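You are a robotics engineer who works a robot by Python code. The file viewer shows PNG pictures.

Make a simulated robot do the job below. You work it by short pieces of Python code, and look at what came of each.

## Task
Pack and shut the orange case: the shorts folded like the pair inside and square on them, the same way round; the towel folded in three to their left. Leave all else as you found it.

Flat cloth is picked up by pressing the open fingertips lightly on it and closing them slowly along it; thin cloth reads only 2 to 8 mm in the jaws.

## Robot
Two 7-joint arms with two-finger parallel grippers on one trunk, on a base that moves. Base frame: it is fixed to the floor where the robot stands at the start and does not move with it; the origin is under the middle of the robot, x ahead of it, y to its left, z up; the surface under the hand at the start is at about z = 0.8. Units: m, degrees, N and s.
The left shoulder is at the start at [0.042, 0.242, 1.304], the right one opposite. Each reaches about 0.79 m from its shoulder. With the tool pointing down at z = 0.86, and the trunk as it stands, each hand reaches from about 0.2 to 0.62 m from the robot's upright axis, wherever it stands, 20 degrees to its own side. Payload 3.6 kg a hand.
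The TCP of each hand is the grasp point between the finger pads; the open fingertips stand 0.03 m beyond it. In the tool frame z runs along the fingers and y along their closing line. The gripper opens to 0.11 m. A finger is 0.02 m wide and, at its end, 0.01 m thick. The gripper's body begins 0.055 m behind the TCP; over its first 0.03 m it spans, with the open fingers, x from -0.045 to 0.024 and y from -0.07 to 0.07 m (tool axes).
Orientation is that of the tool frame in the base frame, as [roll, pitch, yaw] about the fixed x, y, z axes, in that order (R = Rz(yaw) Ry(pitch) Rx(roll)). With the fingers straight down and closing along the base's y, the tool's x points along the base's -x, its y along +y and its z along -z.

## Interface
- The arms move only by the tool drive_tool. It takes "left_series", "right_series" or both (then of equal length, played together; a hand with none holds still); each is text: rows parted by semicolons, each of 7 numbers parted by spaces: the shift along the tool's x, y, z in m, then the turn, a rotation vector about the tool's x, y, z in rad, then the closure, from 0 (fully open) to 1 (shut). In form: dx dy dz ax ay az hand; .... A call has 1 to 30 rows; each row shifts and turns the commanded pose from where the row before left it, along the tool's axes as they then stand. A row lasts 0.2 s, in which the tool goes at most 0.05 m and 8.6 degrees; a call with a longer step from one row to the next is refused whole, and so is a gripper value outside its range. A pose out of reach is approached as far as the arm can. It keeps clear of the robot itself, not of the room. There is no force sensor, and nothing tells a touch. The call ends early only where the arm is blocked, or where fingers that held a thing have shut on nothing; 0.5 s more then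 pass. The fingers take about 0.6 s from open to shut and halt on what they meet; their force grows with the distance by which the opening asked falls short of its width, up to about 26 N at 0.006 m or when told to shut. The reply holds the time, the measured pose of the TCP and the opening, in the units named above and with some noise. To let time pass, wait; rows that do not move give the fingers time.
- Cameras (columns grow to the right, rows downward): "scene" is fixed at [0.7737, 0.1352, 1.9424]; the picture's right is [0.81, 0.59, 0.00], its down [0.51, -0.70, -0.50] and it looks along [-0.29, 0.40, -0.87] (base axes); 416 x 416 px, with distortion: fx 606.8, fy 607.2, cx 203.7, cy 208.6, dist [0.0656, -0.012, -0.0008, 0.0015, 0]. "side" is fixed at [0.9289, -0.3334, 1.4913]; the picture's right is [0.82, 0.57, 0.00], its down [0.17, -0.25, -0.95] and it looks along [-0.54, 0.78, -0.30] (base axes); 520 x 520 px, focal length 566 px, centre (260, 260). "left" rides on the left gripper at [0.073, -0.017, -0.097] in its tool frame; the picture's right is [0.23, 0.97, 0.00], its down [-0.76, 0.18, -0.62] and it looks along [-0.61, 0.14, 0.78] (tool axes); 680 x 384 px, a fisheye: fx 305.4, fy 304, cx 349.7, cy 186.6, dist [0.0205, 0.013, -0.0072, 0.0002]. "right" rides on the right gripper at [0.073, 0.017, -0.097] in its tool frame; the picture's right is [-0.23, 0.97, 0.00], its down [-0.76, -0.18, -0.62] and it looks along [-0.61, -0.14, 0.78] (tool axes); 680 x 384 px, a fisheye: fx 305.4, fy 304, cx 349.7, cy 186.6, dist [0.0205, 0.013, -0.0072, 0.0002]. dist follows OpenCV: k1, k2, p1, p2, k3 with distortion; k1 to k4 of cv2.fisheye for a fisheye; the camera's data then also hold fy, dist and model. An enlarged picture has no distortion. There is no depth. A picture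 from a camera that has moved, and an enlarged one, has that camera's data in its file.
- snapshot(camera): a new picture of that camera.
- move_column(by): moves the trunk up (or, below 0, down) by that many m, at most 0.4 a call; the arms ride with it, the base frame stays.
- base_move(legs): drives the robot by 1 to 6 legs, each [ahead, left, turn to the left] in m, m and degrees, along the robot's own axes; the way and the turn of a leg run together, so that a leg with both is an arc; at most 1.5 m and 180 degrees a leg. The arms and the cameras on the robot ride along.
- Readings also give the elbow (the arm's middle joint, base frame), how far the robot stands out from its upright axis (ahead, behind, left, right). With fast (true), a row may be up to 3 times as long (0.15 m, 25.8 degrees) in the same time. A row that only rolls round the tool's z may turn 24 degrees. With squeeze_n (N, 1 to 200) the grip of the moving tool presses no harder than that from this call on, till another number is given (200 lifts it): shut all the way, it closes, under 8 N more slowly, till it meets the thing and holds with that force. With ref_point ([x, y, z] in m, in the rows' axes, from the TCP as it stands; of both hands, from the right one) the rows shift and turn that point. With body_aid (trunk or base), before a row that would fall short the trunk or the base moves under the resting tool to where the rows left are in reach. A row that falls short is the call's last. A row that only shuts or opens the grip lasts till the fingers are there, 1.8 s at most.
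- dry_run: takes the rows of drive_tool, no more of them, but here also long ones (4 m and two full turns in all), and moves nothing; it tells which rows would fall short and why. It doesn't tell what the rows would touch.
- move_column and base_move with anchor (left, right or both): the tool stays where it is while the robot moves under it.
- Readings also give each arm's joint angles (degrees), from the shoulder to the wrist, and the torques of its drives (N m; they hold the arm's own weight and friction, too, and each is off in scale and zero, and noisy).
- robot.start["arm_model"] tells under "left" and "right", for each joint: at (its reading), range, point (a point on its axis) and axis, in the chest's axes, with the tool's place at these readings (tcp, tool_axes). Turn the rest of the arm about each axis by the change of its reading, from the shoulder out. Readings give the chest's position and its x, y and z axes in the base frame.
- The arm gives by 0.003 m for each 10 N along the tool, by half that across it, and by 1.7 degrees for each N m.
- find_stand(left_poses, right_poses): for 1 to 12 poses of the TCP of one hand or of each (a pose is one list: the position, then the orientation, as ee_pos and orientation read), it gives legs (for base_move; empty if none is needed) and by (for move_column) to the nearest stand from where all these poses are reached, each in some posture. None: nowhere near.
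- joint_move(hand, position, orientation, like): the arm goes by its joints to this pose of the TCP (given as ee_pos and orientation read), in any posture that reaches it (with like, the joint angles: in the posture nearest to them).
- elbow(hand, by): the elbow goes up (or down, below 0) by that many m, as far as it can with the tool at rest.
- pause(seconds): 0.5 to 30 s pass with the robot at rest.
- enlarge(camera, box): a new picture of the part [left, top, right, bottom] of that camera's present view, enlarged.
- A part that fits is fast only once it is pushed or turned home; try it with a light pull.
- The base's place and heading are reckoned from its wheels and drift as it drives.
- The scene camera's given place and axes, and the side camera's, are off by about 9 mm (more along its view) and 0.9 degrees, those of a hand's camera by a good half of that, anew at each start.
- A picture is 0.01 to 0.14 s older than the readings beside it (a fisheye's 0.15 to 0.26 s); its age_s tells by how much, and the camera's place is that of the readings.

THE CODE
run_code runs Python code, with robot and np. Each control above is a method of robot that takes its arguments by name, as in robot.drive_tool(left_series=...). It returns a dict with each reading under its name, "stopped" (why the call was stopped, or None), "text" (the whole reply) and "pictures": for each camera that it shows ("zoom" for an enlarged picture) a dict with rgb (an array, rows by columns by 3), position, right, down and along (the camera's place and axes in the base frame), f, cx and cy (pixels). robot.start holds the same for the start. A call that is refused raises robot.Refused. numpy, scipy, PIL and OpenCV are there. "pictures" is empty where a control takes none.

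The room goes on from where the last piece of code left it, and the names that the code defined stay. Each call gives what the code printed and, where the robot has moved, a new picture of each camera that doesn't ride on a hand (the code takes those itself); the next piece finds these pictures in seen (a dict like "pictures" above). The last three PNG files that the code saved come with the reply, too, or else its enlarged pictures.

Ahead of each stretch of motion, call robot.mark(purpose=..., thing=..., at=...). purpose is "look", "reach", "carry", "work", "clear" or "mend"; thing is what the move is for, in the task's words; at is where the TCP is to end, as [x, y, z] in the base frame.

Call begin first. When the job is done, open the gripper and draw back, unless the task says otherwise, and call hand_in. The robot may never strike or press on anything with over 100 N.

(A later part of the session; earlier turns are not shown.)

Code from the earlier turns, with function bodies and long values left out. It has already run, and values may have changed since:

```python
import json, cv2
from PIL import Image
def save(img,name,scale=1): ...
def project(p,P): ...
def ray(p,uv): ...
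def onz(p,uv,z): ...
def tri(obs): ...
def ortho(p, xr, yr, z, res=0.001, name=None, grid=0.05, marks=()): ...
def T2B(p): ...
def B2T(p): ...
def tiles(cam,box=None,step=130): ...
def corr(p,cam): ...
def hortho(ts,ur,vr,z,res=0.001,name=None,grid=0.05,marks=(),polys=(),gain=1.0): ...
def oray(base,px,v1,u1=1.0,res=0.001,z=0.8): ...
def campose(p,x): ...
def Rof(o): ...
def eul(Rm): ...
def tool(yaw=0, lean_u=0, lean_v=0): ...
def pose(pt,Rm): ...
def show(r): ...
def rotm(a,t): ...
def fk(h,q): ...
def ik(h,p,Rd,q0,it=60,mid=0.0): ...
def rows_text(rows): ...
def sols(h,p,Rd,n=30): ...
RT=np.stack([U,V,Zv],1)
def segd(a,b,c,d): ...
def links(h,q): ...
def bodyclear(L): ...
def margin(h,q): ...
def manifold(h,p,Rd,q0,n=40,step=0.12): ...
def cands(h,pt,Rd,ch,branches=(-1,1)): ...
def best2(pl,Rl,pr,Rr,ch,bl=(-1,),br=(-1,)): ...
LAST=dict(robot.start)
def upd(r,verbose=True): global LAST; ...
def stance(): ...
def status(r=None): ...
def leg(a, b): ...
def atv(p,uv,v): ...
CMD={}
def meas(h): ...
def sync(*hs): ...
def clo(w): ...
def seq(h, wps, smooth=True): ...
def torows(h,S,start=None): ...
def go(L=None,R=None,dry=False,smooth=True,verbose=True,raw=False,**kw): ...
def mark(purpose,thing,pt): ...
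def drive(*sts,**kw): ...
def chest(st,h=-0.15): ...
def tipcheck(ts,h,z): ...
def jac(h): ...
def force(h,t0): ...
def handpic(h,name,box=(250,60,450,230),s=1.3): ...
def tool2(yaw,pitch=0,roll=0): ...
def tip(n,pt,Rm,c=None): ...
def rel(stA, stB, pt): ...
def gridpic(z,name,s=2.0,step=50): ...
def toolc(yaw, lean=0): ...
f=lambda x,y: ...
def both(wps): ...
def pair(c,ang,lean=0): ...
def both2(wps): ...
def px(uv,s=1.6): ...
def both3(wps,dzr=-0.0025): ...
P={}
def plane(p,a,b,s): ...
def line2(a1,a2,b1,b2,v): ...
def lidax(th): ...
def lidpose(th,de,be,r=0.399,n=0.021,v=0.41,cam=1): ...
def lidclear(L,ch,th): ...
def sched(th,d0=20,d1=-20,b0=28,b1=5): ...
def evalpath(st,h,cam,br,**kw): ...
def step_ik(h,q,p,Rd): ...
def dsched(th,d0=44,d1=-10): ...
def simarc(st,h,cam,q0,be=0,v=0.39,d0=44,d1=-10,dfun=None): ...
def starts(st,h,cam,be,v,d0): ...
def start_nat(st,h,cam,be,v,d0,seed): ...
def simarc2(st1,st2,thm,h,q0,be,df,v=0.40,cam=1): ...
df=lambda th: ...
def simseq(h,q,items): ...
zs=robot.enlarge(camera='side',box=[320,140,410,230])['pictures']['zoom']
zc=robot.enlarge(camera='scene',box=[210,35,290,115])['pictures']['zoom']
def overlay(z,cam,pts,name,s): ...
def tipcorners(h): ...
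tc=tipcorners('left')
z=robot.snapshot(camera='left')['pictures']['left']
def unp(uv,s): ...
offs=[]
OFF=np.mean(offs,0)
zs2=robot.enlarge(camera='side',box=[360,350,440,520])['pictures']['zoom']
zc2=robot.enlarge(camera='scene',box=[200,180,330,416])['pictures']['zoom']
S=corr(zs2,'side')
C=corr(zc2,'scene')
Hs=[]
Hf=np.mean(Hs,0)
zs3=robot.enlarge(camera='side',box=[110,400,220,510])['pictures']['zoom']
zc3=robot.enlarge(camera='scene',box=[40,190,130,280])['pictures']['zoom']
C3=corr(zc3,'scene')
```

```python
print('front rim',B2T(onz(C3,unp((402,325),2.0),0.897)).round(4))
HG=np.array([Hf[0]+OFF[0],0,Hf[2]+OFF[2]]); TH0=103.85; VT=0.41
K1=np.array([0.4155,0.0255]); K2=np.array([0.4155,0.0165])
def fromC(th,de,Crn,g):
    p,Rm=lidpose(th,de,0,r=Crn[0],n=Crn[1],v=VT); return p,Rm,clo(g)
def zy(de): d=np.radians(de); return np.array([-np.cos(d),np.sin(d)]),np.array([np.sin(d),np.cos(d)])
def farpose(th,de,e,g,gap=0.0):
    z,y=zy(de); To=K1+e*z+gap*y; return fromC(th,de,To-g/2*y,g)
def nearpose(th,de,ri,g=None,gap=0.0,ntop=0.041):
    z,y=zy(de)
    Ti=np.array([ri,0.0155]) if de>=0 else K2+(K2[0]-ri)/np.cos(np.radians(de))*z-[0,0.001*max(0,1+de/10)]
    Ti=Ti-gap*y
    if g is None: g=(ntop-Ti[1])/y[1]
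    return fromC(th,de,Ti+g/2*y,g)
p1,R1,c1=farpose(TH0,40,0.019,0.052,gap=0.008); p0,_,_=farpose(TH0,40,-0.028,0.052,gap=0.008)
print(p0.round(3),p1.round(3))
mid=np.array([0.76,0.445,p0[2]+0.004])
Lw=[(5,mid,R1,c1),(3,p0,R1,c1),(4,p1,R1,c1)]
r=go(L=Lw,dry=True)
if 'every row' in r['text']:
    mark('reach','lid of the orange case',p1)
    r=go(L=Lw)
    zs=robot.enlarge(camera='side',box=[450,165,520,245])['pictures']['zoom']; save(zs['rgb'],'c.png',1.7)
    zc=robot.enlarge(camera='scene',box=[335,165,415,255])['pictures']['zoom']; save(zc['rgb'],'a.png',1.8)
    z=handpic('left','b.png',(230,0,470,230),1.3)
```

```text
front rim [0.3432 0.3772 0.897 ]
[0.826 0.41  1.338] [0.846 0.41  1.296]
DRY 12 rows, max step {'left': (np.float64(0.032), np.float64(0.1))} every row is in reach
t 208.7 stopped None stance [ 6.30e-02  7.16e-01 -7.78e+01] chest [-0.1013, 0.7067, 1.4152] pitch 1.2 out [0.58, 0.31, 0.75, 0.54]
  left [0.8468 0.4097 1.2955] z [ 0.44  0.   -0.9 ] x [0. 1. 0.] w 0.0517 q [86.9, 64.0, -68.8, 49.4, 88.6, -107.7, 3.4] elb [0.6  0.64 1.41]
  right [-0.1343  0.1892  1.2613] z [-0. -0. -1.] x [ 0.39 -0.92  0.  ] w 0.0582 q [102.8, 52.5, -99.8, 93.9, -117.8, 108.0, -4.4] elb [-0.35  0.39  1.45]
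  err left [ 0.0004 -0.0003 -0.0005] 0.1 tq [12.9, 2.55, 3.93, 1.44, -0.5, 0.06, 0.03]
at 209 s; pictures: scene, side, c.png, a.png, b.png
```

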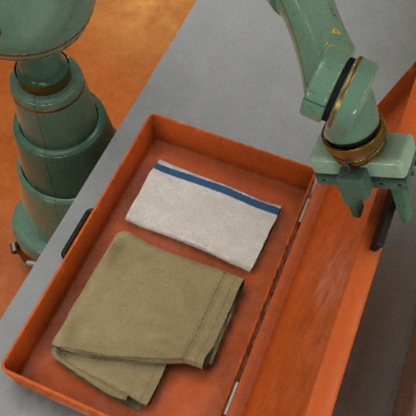

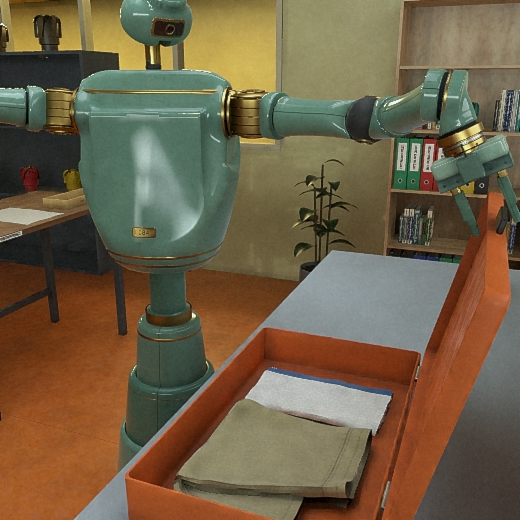

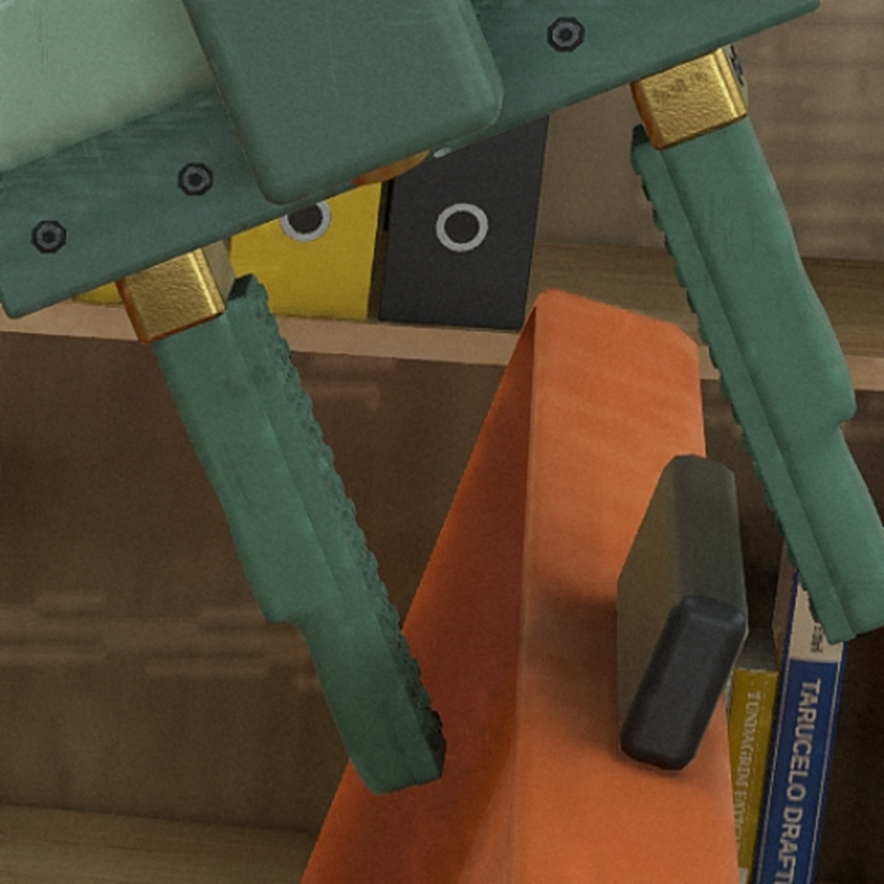

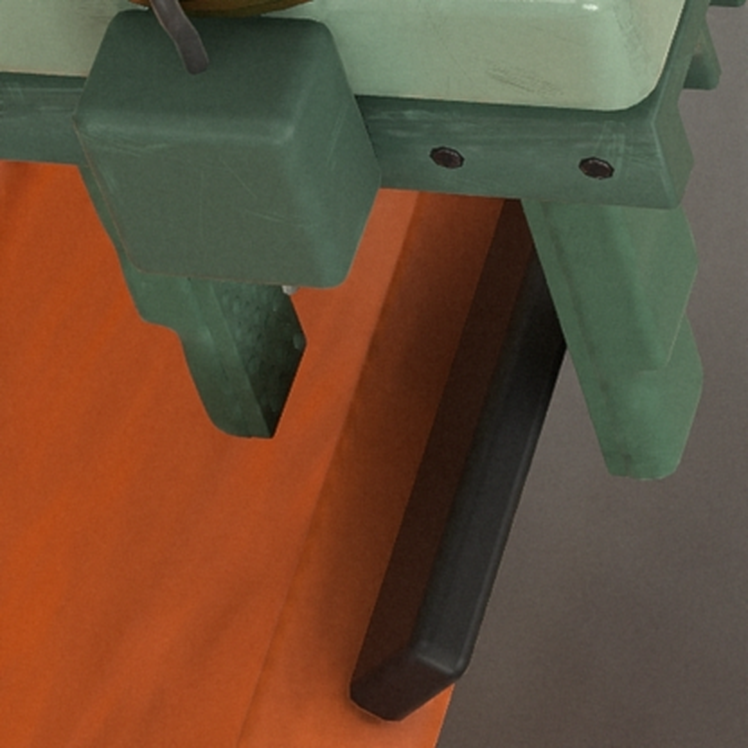

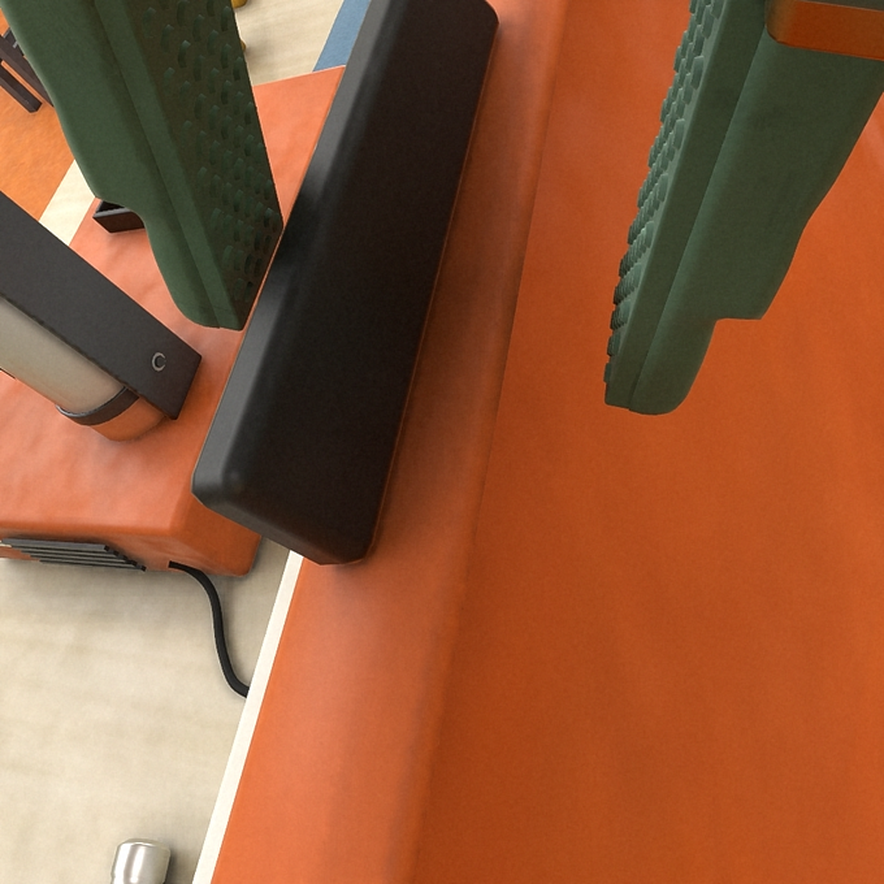

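```python
S=corr(zs,'side'); C=corr(zc,'scene'); tc=tipcorners('left'); offs=[]
for nm,a,b,k in [('near right',(441,778),(272,437),3),('near left',(446,747),(306,346),2),('far right',(829,643),(609,474),1)]:
    X,e=tri([(S,unp(a,1.7)),(C,unp(b,1.8))]); X=B2T(X); offs.append(tc[k]-X); print(nm,X.round(4),np.round(e,4),(tc[k]-X).round(4))
def arcrows():
    A1=[farpose(TH0-0.3,37,0.019,0.048),farpose(102,32,0.0185,0.045),farpose(99.5,25,0.0175,0.042),farpose(96.5,17,0.0165,0.040),farpose(93.5,10,0.0155,0.036),
        farpose(91,8,0.0155,0.028),farpose(89,7,0.0155,0.021),farpose(87,7,0.0155,0.019),farpose(85,6,0.0155,0.018),farpose(82.5,6,0.0155,0.018),nearpose(80,5,0.398,0.018,gap=0.002),nearpose(77,4,0.398,0.018,gap=0.001)]
    th2=[74,70,66,62,58,54,50,46,42,38,34,30,26,22,18,15,12,10]
    A2=[]
    for th in th2:
        de=np.interp(th,[0,58,77],[-42,0,4]); g=None if th<=58 else np.interp(th,[58,70,77],[0.0255,0.019,0.018])
        A2.append(nearpose(th,de,0.398,g))
    return A1,A2
A1,A2=arcrows()
c=np.array(LAST['chest position']); ca=np.array(LAST['chest axes']).T
q=np.radians(LAST['left_joint angles'])
print('model check',B2T(c+ca@fk('left',q)[0]).round(4))
ths=[103.5,102,99.5,96.5,93.5,91,89,87,85,82.5,80,77]+[74,70,66,62,58,54,50,46,42,38,34,30,26,22,18,15,12,10]+[0]
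for th,(p,Rm,cc) in zip(ths,A1+A2+[nearpose(0,-42,0.398)]):
    q,e=ik('left',ca.T@(T2B(p)-c),ca.T@Rm,q,30); L=links('left',q)
    print(th,p.round(3),round((1-cc)*0.11,3),np.degrees(q).round(0),round(e,4),round(bodyclear(L),3),round(lidclear(L,(c,ca),th),3),B2T(c+ca@L[0][1]).round(2))
r=go(L=[list(x) for x in A1+A2],raw=True,dry=True)
```

```text
near right [0.8223 0.3821 1.2587] [0.0009 0.0009] [ 0.0145  0.0186 -0.0015]
near left [0.8226 0.4002 1.2587] [0.0008 0.0008] [ 0.0142  0.0186 -0.0015]
far right [0.8696 0.3809 1.2826] [0.0009 0.0009] [ 0.0136  0.0198 -0.0027]
model check [0.8461 0.4101 1.296 ]
103.5 [0.839 0.41  1.295] 0.048 [  87.   64.  -68.   49.   92. -110.    4.] 0.0 0.138 0.154 [0.6  0.64 1.41]
102 [0.829 0.41  1.301] 0.045 [  88.   63.  -67.   48.   96. -114.    5.] 0.0 0.138 0.158 [0.6  0.64 1.42]
99.5 [0.813 0.41  1.309] 0.042 [  90.   63.  -66.   48.  102. -121.    9.] 0.0 0.138 0.16 [0.6  0.64 1.42]
96.5 [0.793 0.41  1.316] 0.04 [  91.   63.  -66.   48.  110. -128.   14.] 0.0 0.138 0.158 [0.6  0.64 1.43]
93.5 [0.774 0.41  1.322] 0.036 [  91.   63.  -66.   50.  117. -133.   20.] 0.0 0.138 0.153 [0.6  0.64 1.43]
91 [0.76  0.41  1.324] 0.028 [  91.   65.  -67.   57.  120. -135.   25.] 0.0 0.138 0.145 [0.6  0.65 1.43]
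89 [0.749 0.41  1.326] 0.021 [  91.   67.  -68.   62.  122. -135.   29.] 0.0 0.139 0.134 [0.61 0.66 1.42]
87 [0.735 0.41  1.326] 0.019 [  90.   69.  -69.   69.  122. -135.   33.] 0.0 0.139 0.122 [0.61 0.67 1.42]
85 [0.721 0.41  1.325] 0.018 [  90.   70.  -69.   74.  123. -135.   37.] 0.0 0.14 0.113 [0.61 0.68 1.42]
82.5 [0.702 0.41  1.324] 0.018 [  90.   71.  -71.   81.  123. -135.   43.] 0.0 0.14 0.104 [0.61 0.68 1.42]
80 [0.688 0.41  1.322] 0.018 [  90.   72.  -72.   85.  123. -136.   47.] 0.0 0.14 0.098 [0.61 0.69 1.42]
77 [0.668 0.41  1.319] 0.018 [  90.   72.  -73.   91.  124. -136.   52.] 0.0 0.14 0.094 [0.61 0.69 1.42]
74 [0.647 0.41  1.315] 0.018 [  91.   73.  -75.   97.  124. -137.   58.] 0.0 0.14 0.093 [0.61 0.69 1.42]
70 [0.619 0.41  1.307] 0.019 [  91.   72.  -78.  103.  124. -139.   67.] 0.0 0.14 0.092 [0.61 0.69 1.42]
66 [0.592 0.41  1.298] 0.021 [  92.   70.  -81.  109.  124. -141.   75.] 0.0 0.14 0.097 [0.61 0.68 1.42]
62 [0.566 0.41  1.287] 0.023 [  93.   68.  -84.  114.  125. -144.   84.] 0.0 0.139 0.108 [0.61 0.67 1.42]
58 [0.54  0.41  1.275] 0.025 [  94.   65.  -89.  118.  126. -147.   93.] 0.0 0.138 0.119 [0.6  0.65 1.42]
54 [0.516 0.41  1.26 ] 0.026 [  94.   62.  -93.  120.  126. -147.  100.] 0.0 0.137 0.131 [0.6  0.63 1.42]
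50 [0.493 0.41  1.243] 0.027 [  94.   58.  -96.  122.  126. -147.  106.] 0.0 0.136 0.143 [0.59 0.61 1.42]
46 [0.47  0.41  1.225] 0.028 [  93.   55.  -99.  122.  125. -147.  112.] 0.0 0.134 0.147 [0.58 0.6  1.42]
42 [0.45  0.41  1.205] 0.029 [  91.   50. -102.  122.  124. -146.  117.] 0.0 0.131 0.15 [0.57 0.58 1.41]
38 [0.431 0.41  1.184] 0.03 [  89.   46. -104.  122.  122. -145.  121.] 0.0 0.129 0.151 [0.56 0.56 1.4 ]
34 [0.413 0.41  1.162] 0.031 [  87.   42. -106.  120.  121. -145.  125.] 0.0 0.125 0.151 [0.54 0.54 1.39]
30 [0.397 0.41  1.138] 0.033 [  84.   38. -108.  118.  118. -144.  128.] 0.0 0.121 0.151 [0.52 0.53 1.37]
26 [0.383 0.41  1.113] 0.035 [  81.   34. -109.  115.  116. -144.  130.] 0.0 0.117 0.151 [0.51 0.51 1.36]
22 [0.371 0.41  1.088] 0.037 [  77.   30. -110.  111.  113. -143.  131.] 0.0 0.112 0.15 [0.49 0.51 1.34]
18 [0.361 0.41  1.061] 0.039 [  73.   27. -111.  107.  110. -143.  131.] 0.0 0.107 0.15 [0.48 0.5  1.32]
15 [0.354 0.41  1.041] 0.041 [  70.   25. -111.  104.  107. -142.  131.] 0.0 0.103 0.15 [0.47 0.5  1.3 ]
12 [0.349 0.41  1.021] 0.043 [  67.   23. -111.  100.  104. -141.  130.] 0.0 0.098 0.149 [0.46 0.5  1.28]
10 [0.346 0.41  1.007] 0.045 [  65.   22. -110.   97.  102. -141.  129.] 0.0 0.095 0.148 [0.45 0.51 1.27]
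0 [0.341 0.41  0.938] 0.054 [  54.   16. -108.   81.   87. -134.  119.] 0.0002 0.077 0.147 [0.41 0.52 1.22]
DRY 30 rows, max step {'left': (np.float64(0.029), np.float64(5.0))} every row is in reach
at 209 s; pictures: scene, side
```

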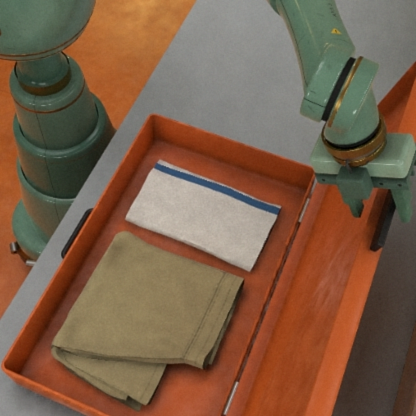

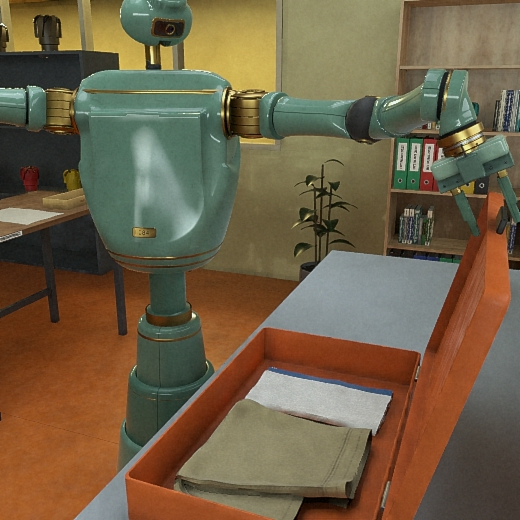

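```python
mark('work','lid of the orange case',A1[8][0])
r=go(L=[list(x) for x in A1[:9]],raw=True)
zs=robot.enlarge(camera='side',box=[380,150,460,230])['pictures']['zoom']; save(zs['rgb'],'c.png',1.7)
z=handpic('left','b.png',(250,20,450,220),1.3)
```

```text
t 211.1 stopped None stance [ 6.30e-02  7.16e-01 -7.78e+01] chest [-0.1015, 0.7068, 1.4151] pitch 1.2 out [0.58, 0.31, 0.63, 0.54]
  left [0.7214 0.4101 1.3248] z [ 0.19  0.   -0.98] x [-0.  1.  0.] w 0.0183 q [92.3, 70.1, -72.7, 73.5, 123.3, -133.9, 36.7] elb [0.61 0.68 1.43]
  right [-0.1345  0.1893  1.2613] z [-0. -0. -1.] x [ 0.39 -0.92  0.  ] w 0.0582 q [102.8, 52.5, -99.8, 93.9, -117.8, 108.0, -4.4] elb [-0.35  0.39  1.45]
  err left [ 0.0007  0.0001 -0.0006] 0.1 tq [12.35, 0.17, 5.32, -0.21, -0.26, -0.16, -0.01]
at 211 s; pictures: scene, side, c.png, b.png
```

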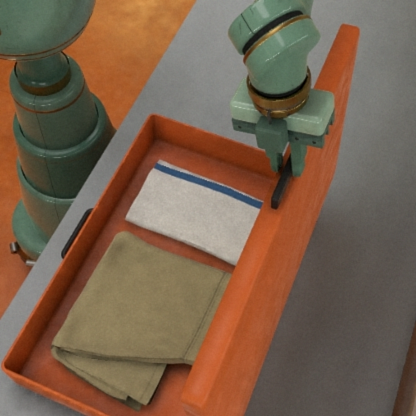

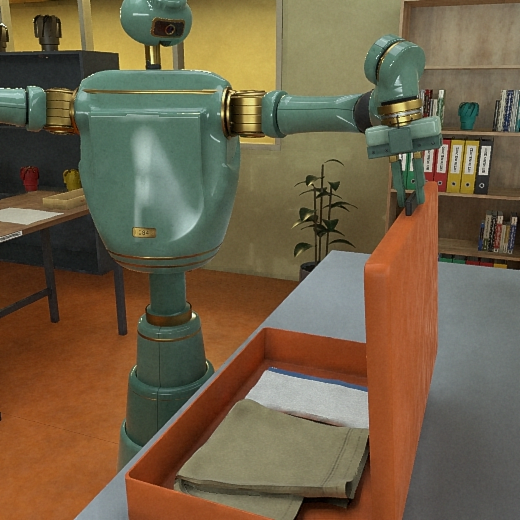

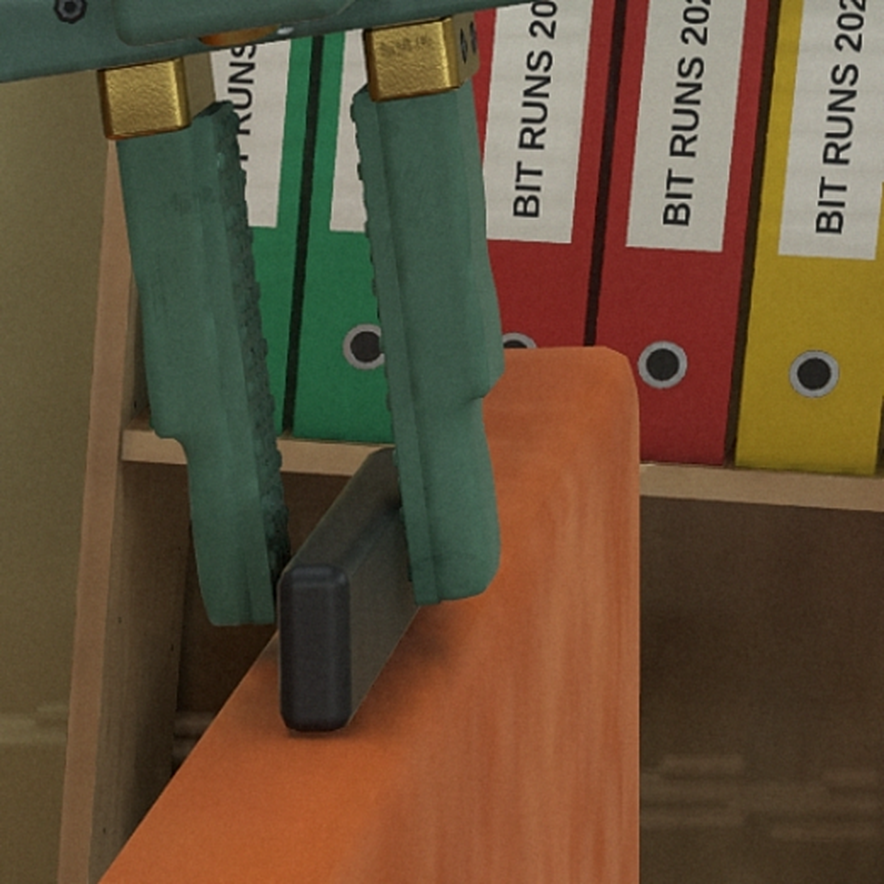

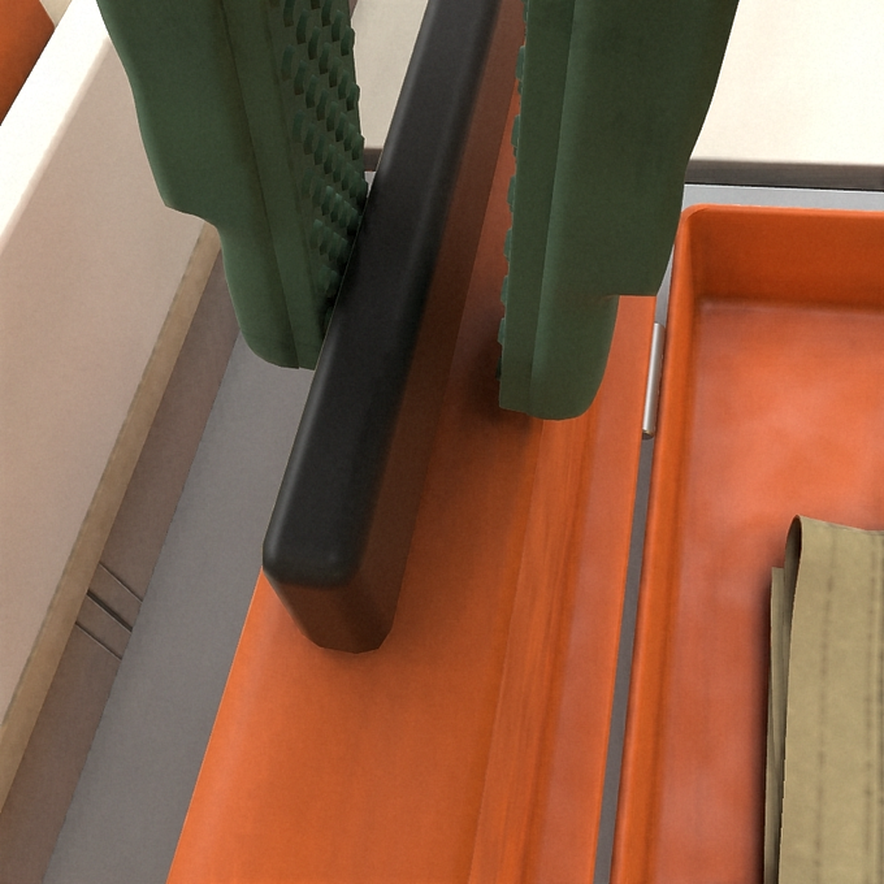

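```python
th2=[73.5,69.5,65,60.5,56,51.5,47,42.5,38,33.5,29,24.5,20,16,12.5,10]
A2=[]
for th in th2:
    de=np.interp(th,[0,58,77],[-42,0,4]); g=None if th<=58 else np.interp(th,[58,70,77],[0.0255,0.019,0.018])
    A2.append(nearpose(th,de,np.interp(th,[20,60],[0.400,0.398]),g))
rows=[list(x) for x in A1[9:]+A2]
r=go(L=rows,raw=True,dry=True)
if 'every row' in r['text']:
    mark('work','lid of the orange case',rows[-1][0])
    r=go(L=rows,raw=True)
    zs=robot.enlarge(camera='side',box=[150,290,250,390])['pictures']['zoom']; save(zs['rgb'],'c.png',1.7)
    z=handpic('left','b.png',(230,0,480,250),1.3)
```

```text
DRY 19 rows, max step {'left': (np.float64(0.032), np.float64(3.6))} every row is in reach
t 215.3 stopped None stance [ 6.30e-02  7.16e-01 -7.78e+01] chest [-0.1023, 0.7062, 1.4159] pitch 1.2 out [0.58, 0.31, 0.4, 0.54]
  left [0.3425 0.4095 1.0069] z [ 0.71  0.   -0.71] x [-0.  1.  0.] w 0.0431 q [66.6, 20.8, -112.7, 96.7, 101.9, -137.8, 128.3] elb [0.45 0.5  1.28]
  right [-0.1351  0.1888  1.261 ] z [-0. -0. -1.] x [ 0.39 -0.92  0.  ] w 0.0582 q [102.7, 52.5, -99.8, 93.9, -117.8, 107.9, -4.4] elb [-0.35  0.39  1.45]
  err left [-0.0015 -0.0005 -0.0013] 0.2 tq [13.65, 1.43, 3.95, 1.38, -0.41, -0.84, -0.14]
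at 215 s; pictures: scene, side, c.png, b.png
```

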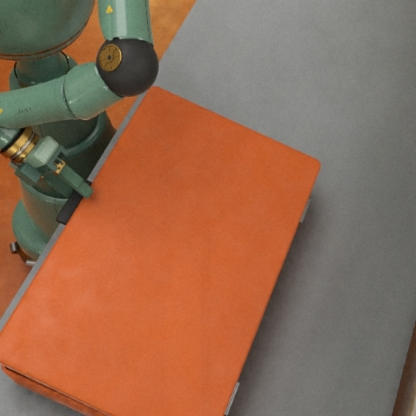

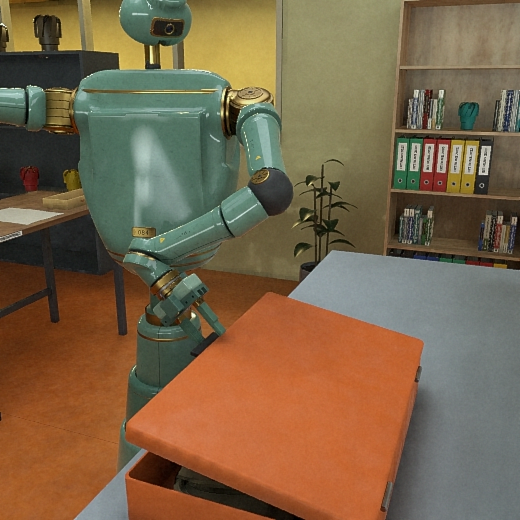

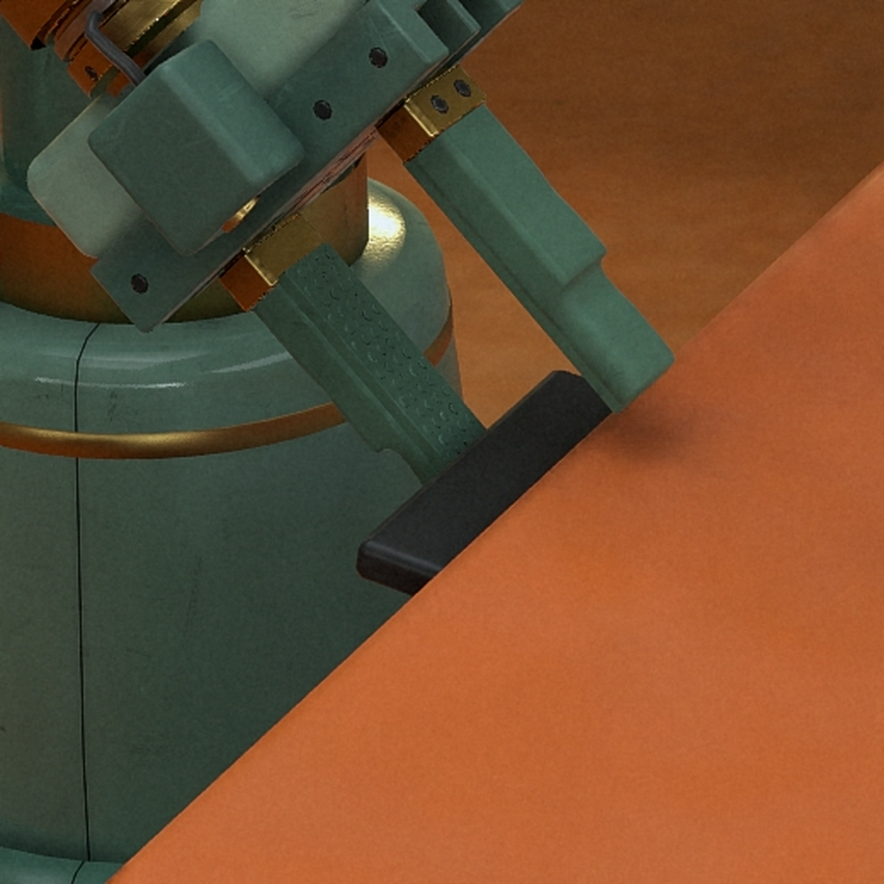

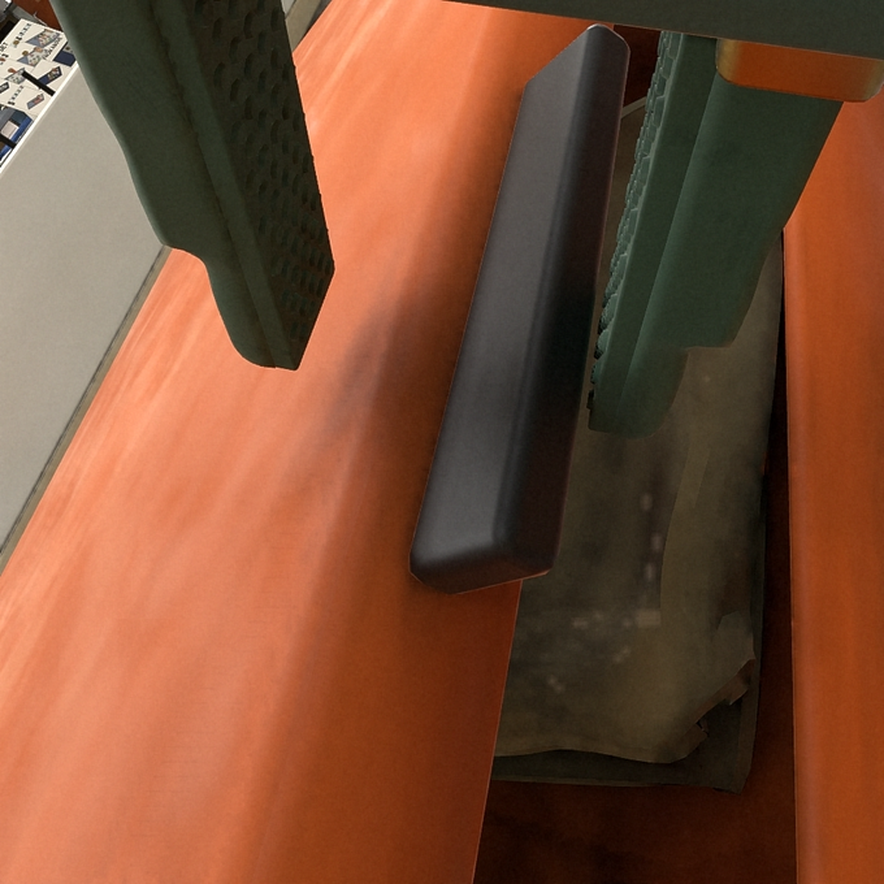

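```python
zc=robot.enlarge(camera='scene',box=[45,160,115,230])['pictures']['zoom']; save(zc['rgb'],'a.png',2.0)
tc=tipcorners('left'); print(np.round(tc,4))
overlay(zc,'scene',[x-OFF for x in tc],'a.png',2.0)
overlay(zs,'side',[x-OFF for x in tc],'c.png',1.7)
```

```text
[[0.3789 0.4186 1.001 ]
 [0.379  0.4006 1.001 ]
 [0.3485 0.4185 0.9705]
 [0.3485 0.4005 0.9705]]
at 215 s; pictures: a.png, c.png
```

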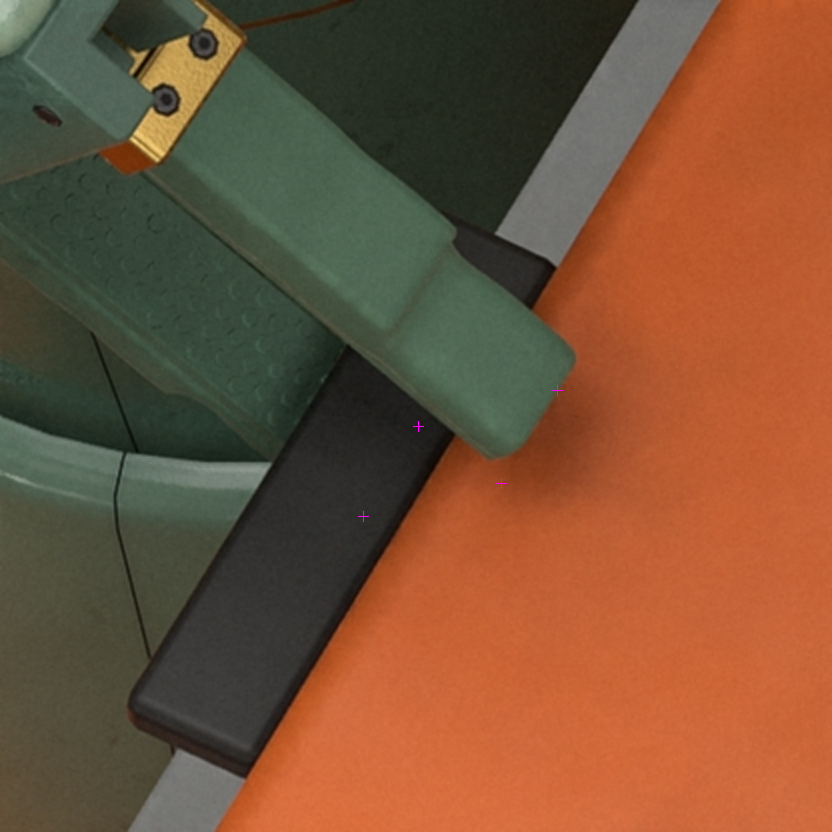

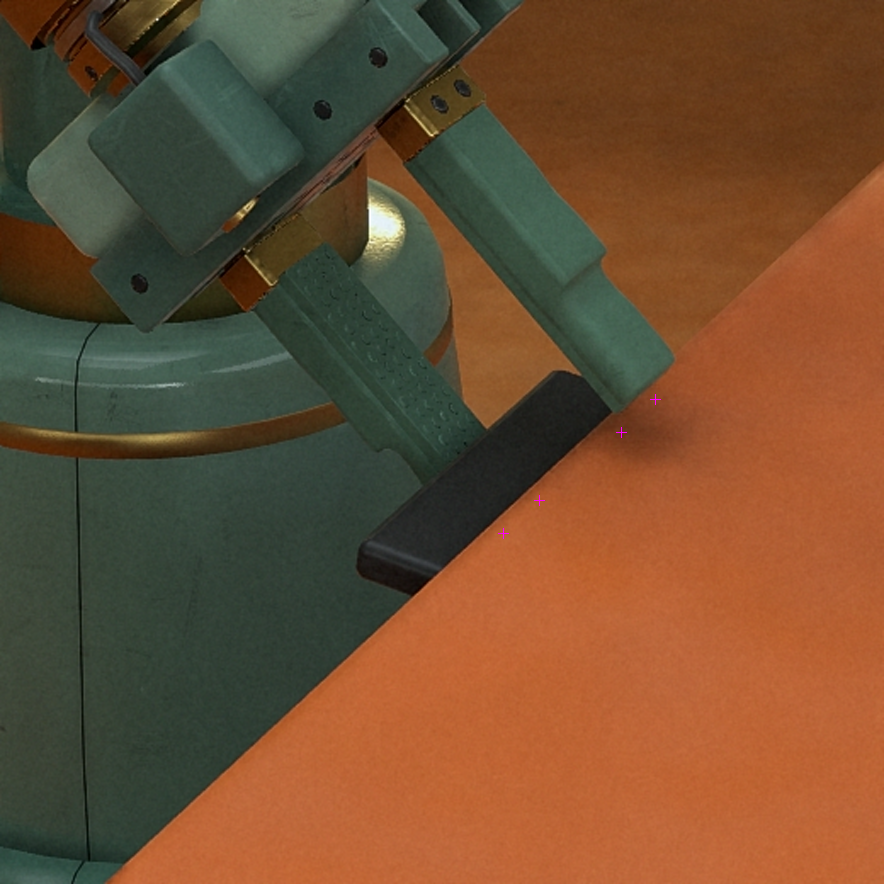

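```python
S=corr(zs,'side'); C=corr(zc,'scene')
X,e=tri([(S,unp((614,412),1.7)),(C,unp((494,459),2.0))]); X=B2T(X); OFF2=tc[1]-X; print('upper tip',X.round(4),np.round(e,4),OFF2.round(4))
Y,e=tri([(S,unp((363,546),1.7)),(C,unp((135,703),2.0))]); Y=B2T(Y); d=Y-Hf; ang=np.degrees(np.arctan2(d[2],-d[0])); print('tab corner',Y.round(4),np.round(e,4),np.hypot(d[0],d[2]).round(4),ang.round(2),'lid angle',(ang-(107.2-TH0)).round(2))
er,en=lidax(ang-(107.2-TH0)); d=X-Hf; print('upper tip r,n',(d@er).round(4),(d@en).round(4)); d=tc[3]-OFF2-Hf; print('lower tip r,n',(d@er).round(4),(d@en).round(4))
```

```text
upper tip [0.3675 0.3826 1.0071] [0.0005 0.0005] [ 0.0114  0.018  -0.0061]
tab corner [0.3317 0.3299 0.9922] [0.0003 0.0003] 0.4124 13.03 lid angle 9.68
upper tip r,n 0.379 0.0448
lower tip r,n 0.4038 0.0096
at 215 s; pictures: none, as the robot has not moved
```

```python
HG=np.array([Hf[0]+OFF2[0],0,Hf[2]+OFF2[2]])
A3=[nearpose(th,de,0.400) for th,de in [(8.5,-36),(6.2,-38),(4,-39.5),(2.3,-41),(1.0,-41.5),(0,-42)]]
pE,RE,cE=A3[-1]
A3+=[(pE+[0,0,-0.004],RE,cE),(pE+[0,0,-0.008],RE,cE),(pE+[0,0,-0.011],RE,cE)]
rows=[list(x) for x in A3]
for x in rows: print(x[0].round(4),round((1-x[2])*0.11,4))
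r=go(L=rows,raw=True,dry=True)
if 'every row' in r['text']:
    mark('work','lid of the orange case',rows[-1][0])
    r=go(L=rows,raw=True)
    zs=robot.enlarge(camera='side',box=[110,420,260,520])['pictures']['zoom']; save(zs['rgb'],'c.png',1.7)
    z=handpic('left','b.png',(230,0,480,250),1.3)
```

```text
[0.3443 0.41   0.9942] 0.0442
[0.3425 0.41   0.9782] 0.0465
[0.3411 0.41   0.9629] 0.0483
[0.3409 0.41   0.9511] 0.0503
[0.3402 0.41   0.9419] 0.051
[0.34   0.41   0.9349] 0.0517
[0.34   0.41   0.9309] 0.0517
[0.34   0.41   0.9269] 0.0517
[0.34   0.41   0.9239] 0.0517
DRY 9 rows, max step {'left': (np.float64(0.016), np.float64(0.8))} every row is in reach
t 217.6 stopped None stance [ 6.30e-02  7.16e-01 -7.78e+01] chest [-0.102, 0.7071, 1.4159] pitch 1.1 out [0.58, 0.31, 0.36, 0.54]
  left [0.3401 0.4097 0.9251] z [ 0.75  0.   -0.66] x [-0.  1.  0.] w 0.0514 q [55.2, 13.6, -112.7, 76.9, 86.1, -127.9, 117.5] elb [0.4  0.52 1.22]
  right [-0.1348  0.1895  1.2612] z [-0. -0. -1.] x [ 0.39 -0.92  0.  ] w 0.0582 q [102.7, 52.5, -99.8, 93.9, -117.8, 107.9, -4.4] elb [-0.35  0.39  1.45]
  err left [ 0.     -0.0003  0.0012] 0.6 tq [11.53, -0.63, 3.18, 1.7, -0.27, 0.44, 0.08]
at 218 s; pictures: scene, side, c.png, b.png
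```

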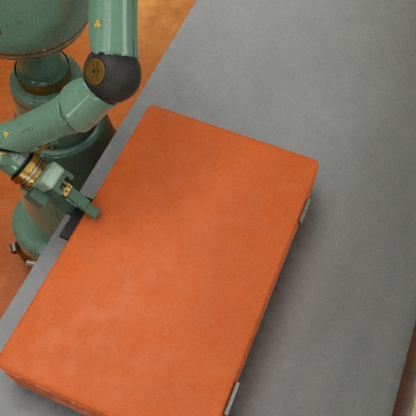

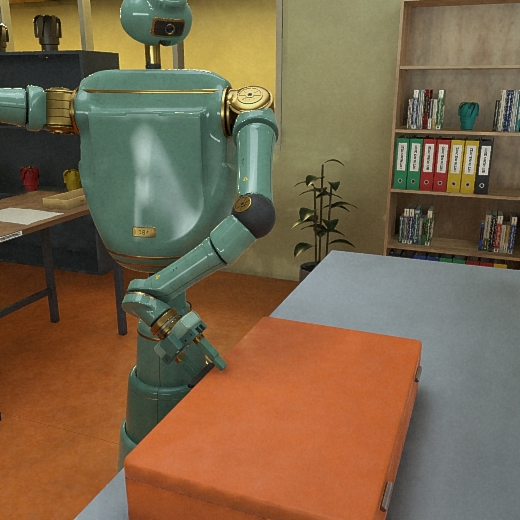

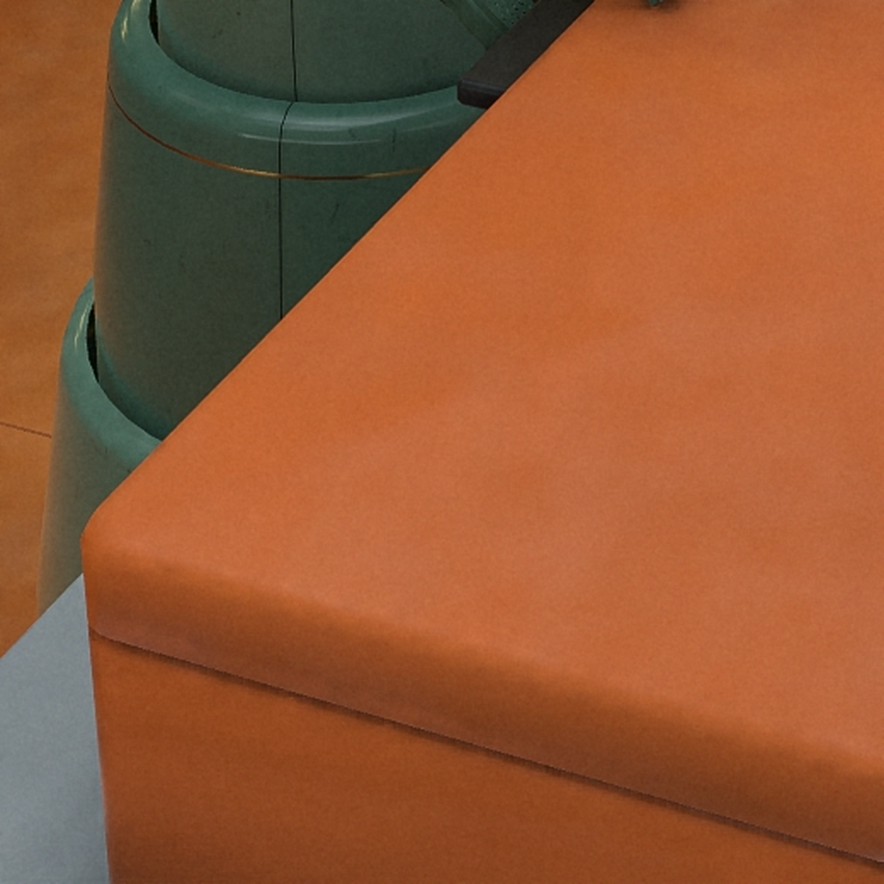

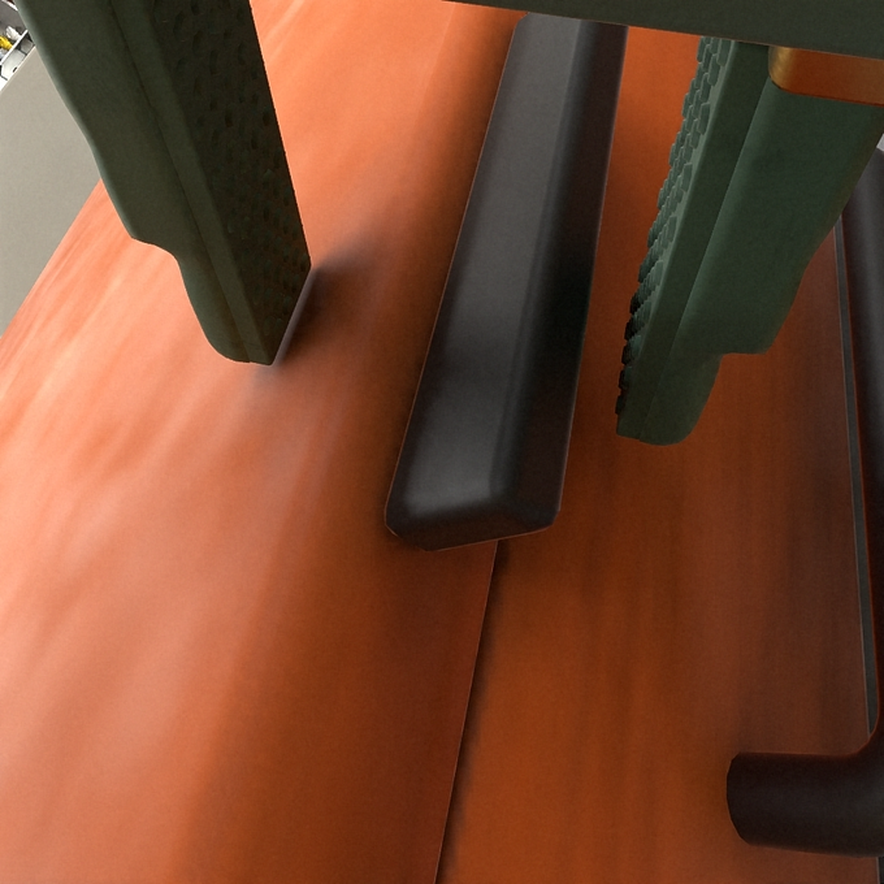

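```python
p,Rm=CMD['left']; zt=(RT.T@Rm)[:,2]
pa=p-0.012*zt+[0,0,0.003]; pb=p-0.06*zt+[0,0,0.004]; pc=np.array([0.255,0.39,1.04])
Lw=[(1,pa,None,None),(2,pb,None,None),(4,pc,None,0.0)]
Rw=[(3,None,None,None),(4,None,None,0.0)]
r=go(L=Lw,R=Rw,dry=True)
if 'every row' in r['text']:
    mark('clear','lid of the orange case',pc)
    r=go(L=Lw,R=Rw)
    zs=robot.enlarge(camera='side',box=[110,300,440,520])['pictures']['zoom']; save(zs['rgb'],'c.png',1.8)
    z=robot.snapshot(camera='left')['pictures']['left']; save(z['rgb'][::-1,::-1].copy(),'b.png',1.5)
    hortho(tiles('scene',[0,90,340,416],120),(0.25,0.80),(0.0,0.76),0.93,0.0008,'a.png',polys=[[(0.3432,0.075),(0.733,0.075),(0.733,0.687),(0.3432,0.687)]])
```

```text
DRY 7 rows, max step {'left': (np.float64(0.023), np.float64(0.0)), 'right': (np.float64(0.0), np.float64(0.0))} every row is in reach
t 219.9 stopped None stance [ 6.30e-02  7.16e-01 -7.78e+01] chest [-0.1019, 0.7065, 1.4147] pitch 1.2 out [0.58, 0.31, 0.31, 0.54]
  left [0.2551 0.3893 1.0387] z [ 0.74  0.   -0.67] x [-0.01  1.   -0.  ] w 0.1098 q [73.9, 3.0, -117.5, 88.0, 120.0, -141.6, 137.5] elb [0.36 0.45 1.31]
  right [-0.1349  0.1892  1.2615] z [-0. -0. -1.] x [ 0.39 -0.92  0.  ] w 0.11 q [102.9, 52.5, -99.8, 93.9, -117.7, 108.2, -4.5] elb [-0.35  0.39  1.45]
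  err left [ 0.0001 -0.0007 -0.0013] 0.4 tq [13.64, -1.44, 4.38, 0.49, -0.37, -0.4, 0.0]
  err right [-0.0004 -0.      0.0002] 0.1 tq [14.71, -0.39, 6.32, -0.5, 0.14, -0.19, 0.25]
at 220 s; pictures: scene, side, c.png, b.png, a.png
```

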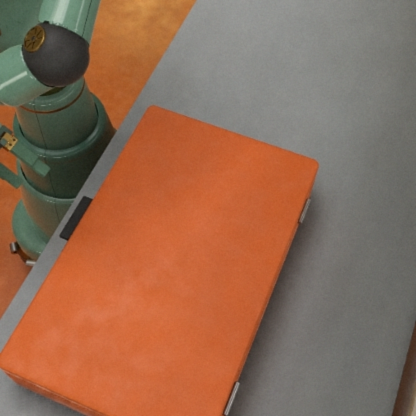

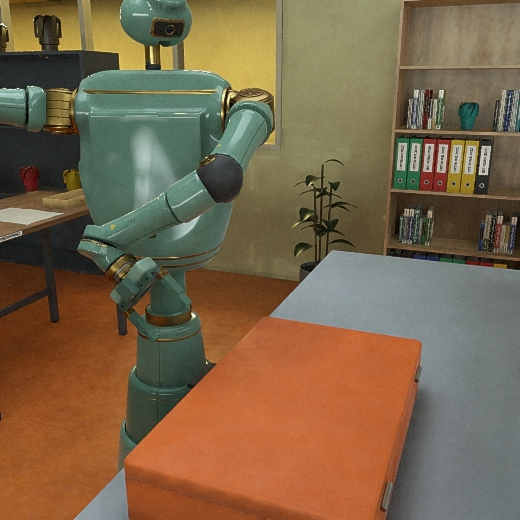

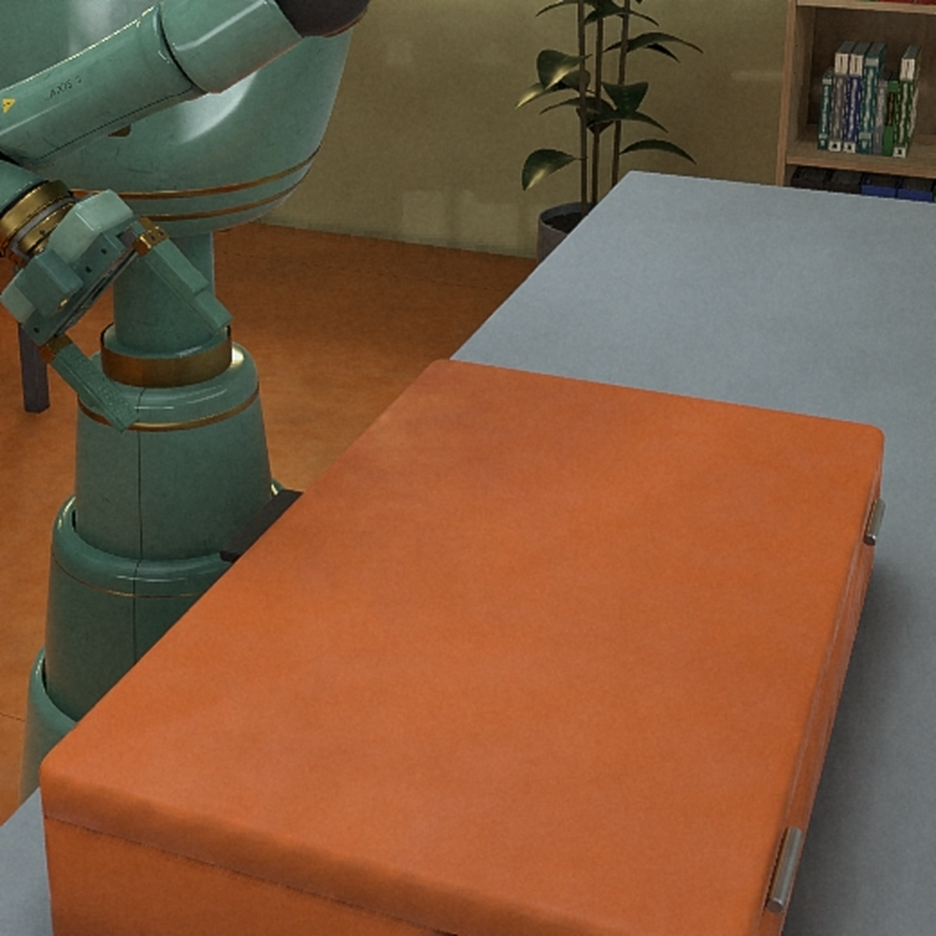

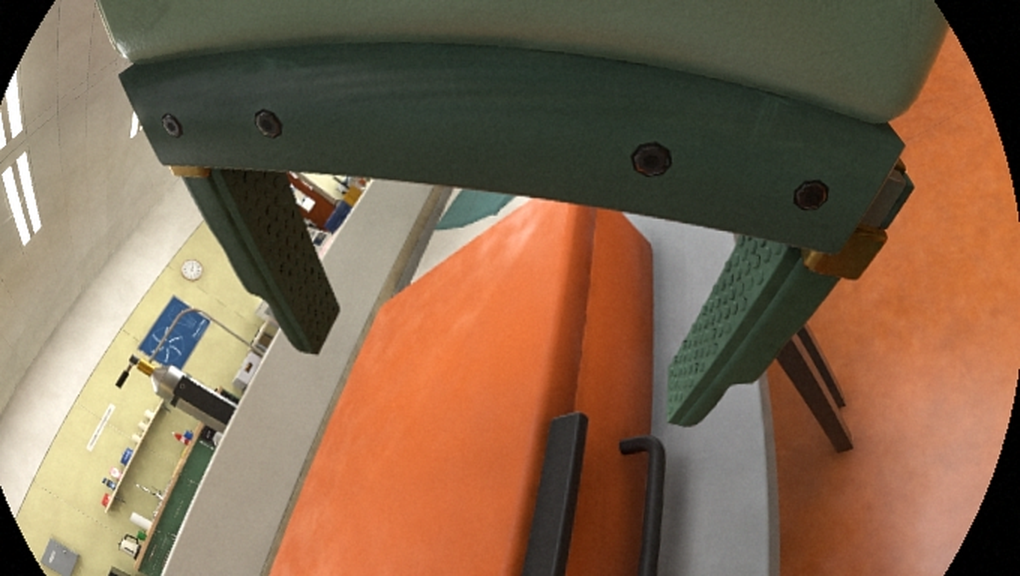

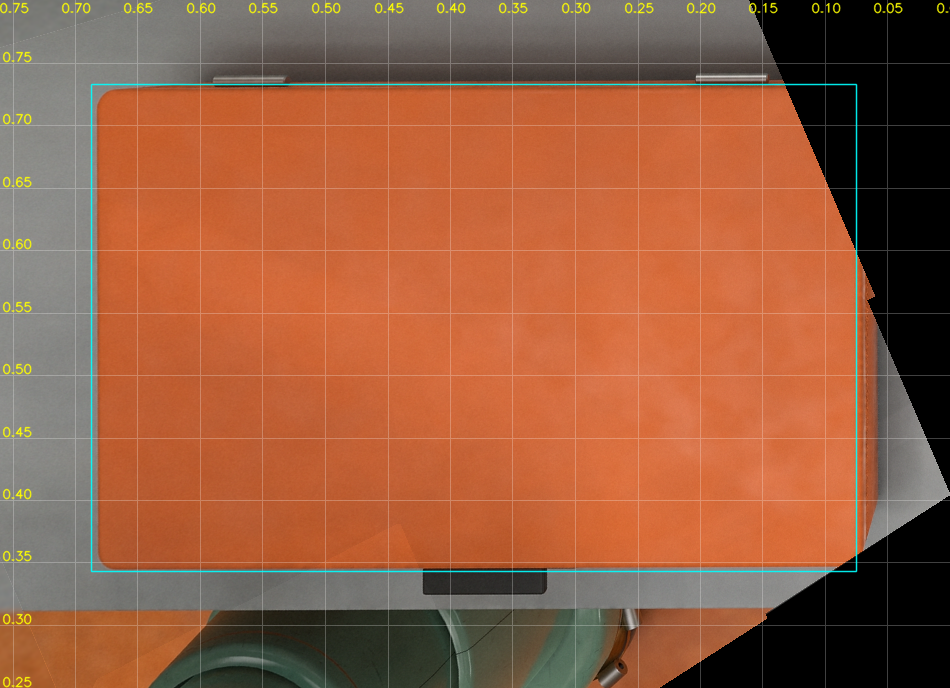

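Request:
hand_in()

```text
Handed in.
```

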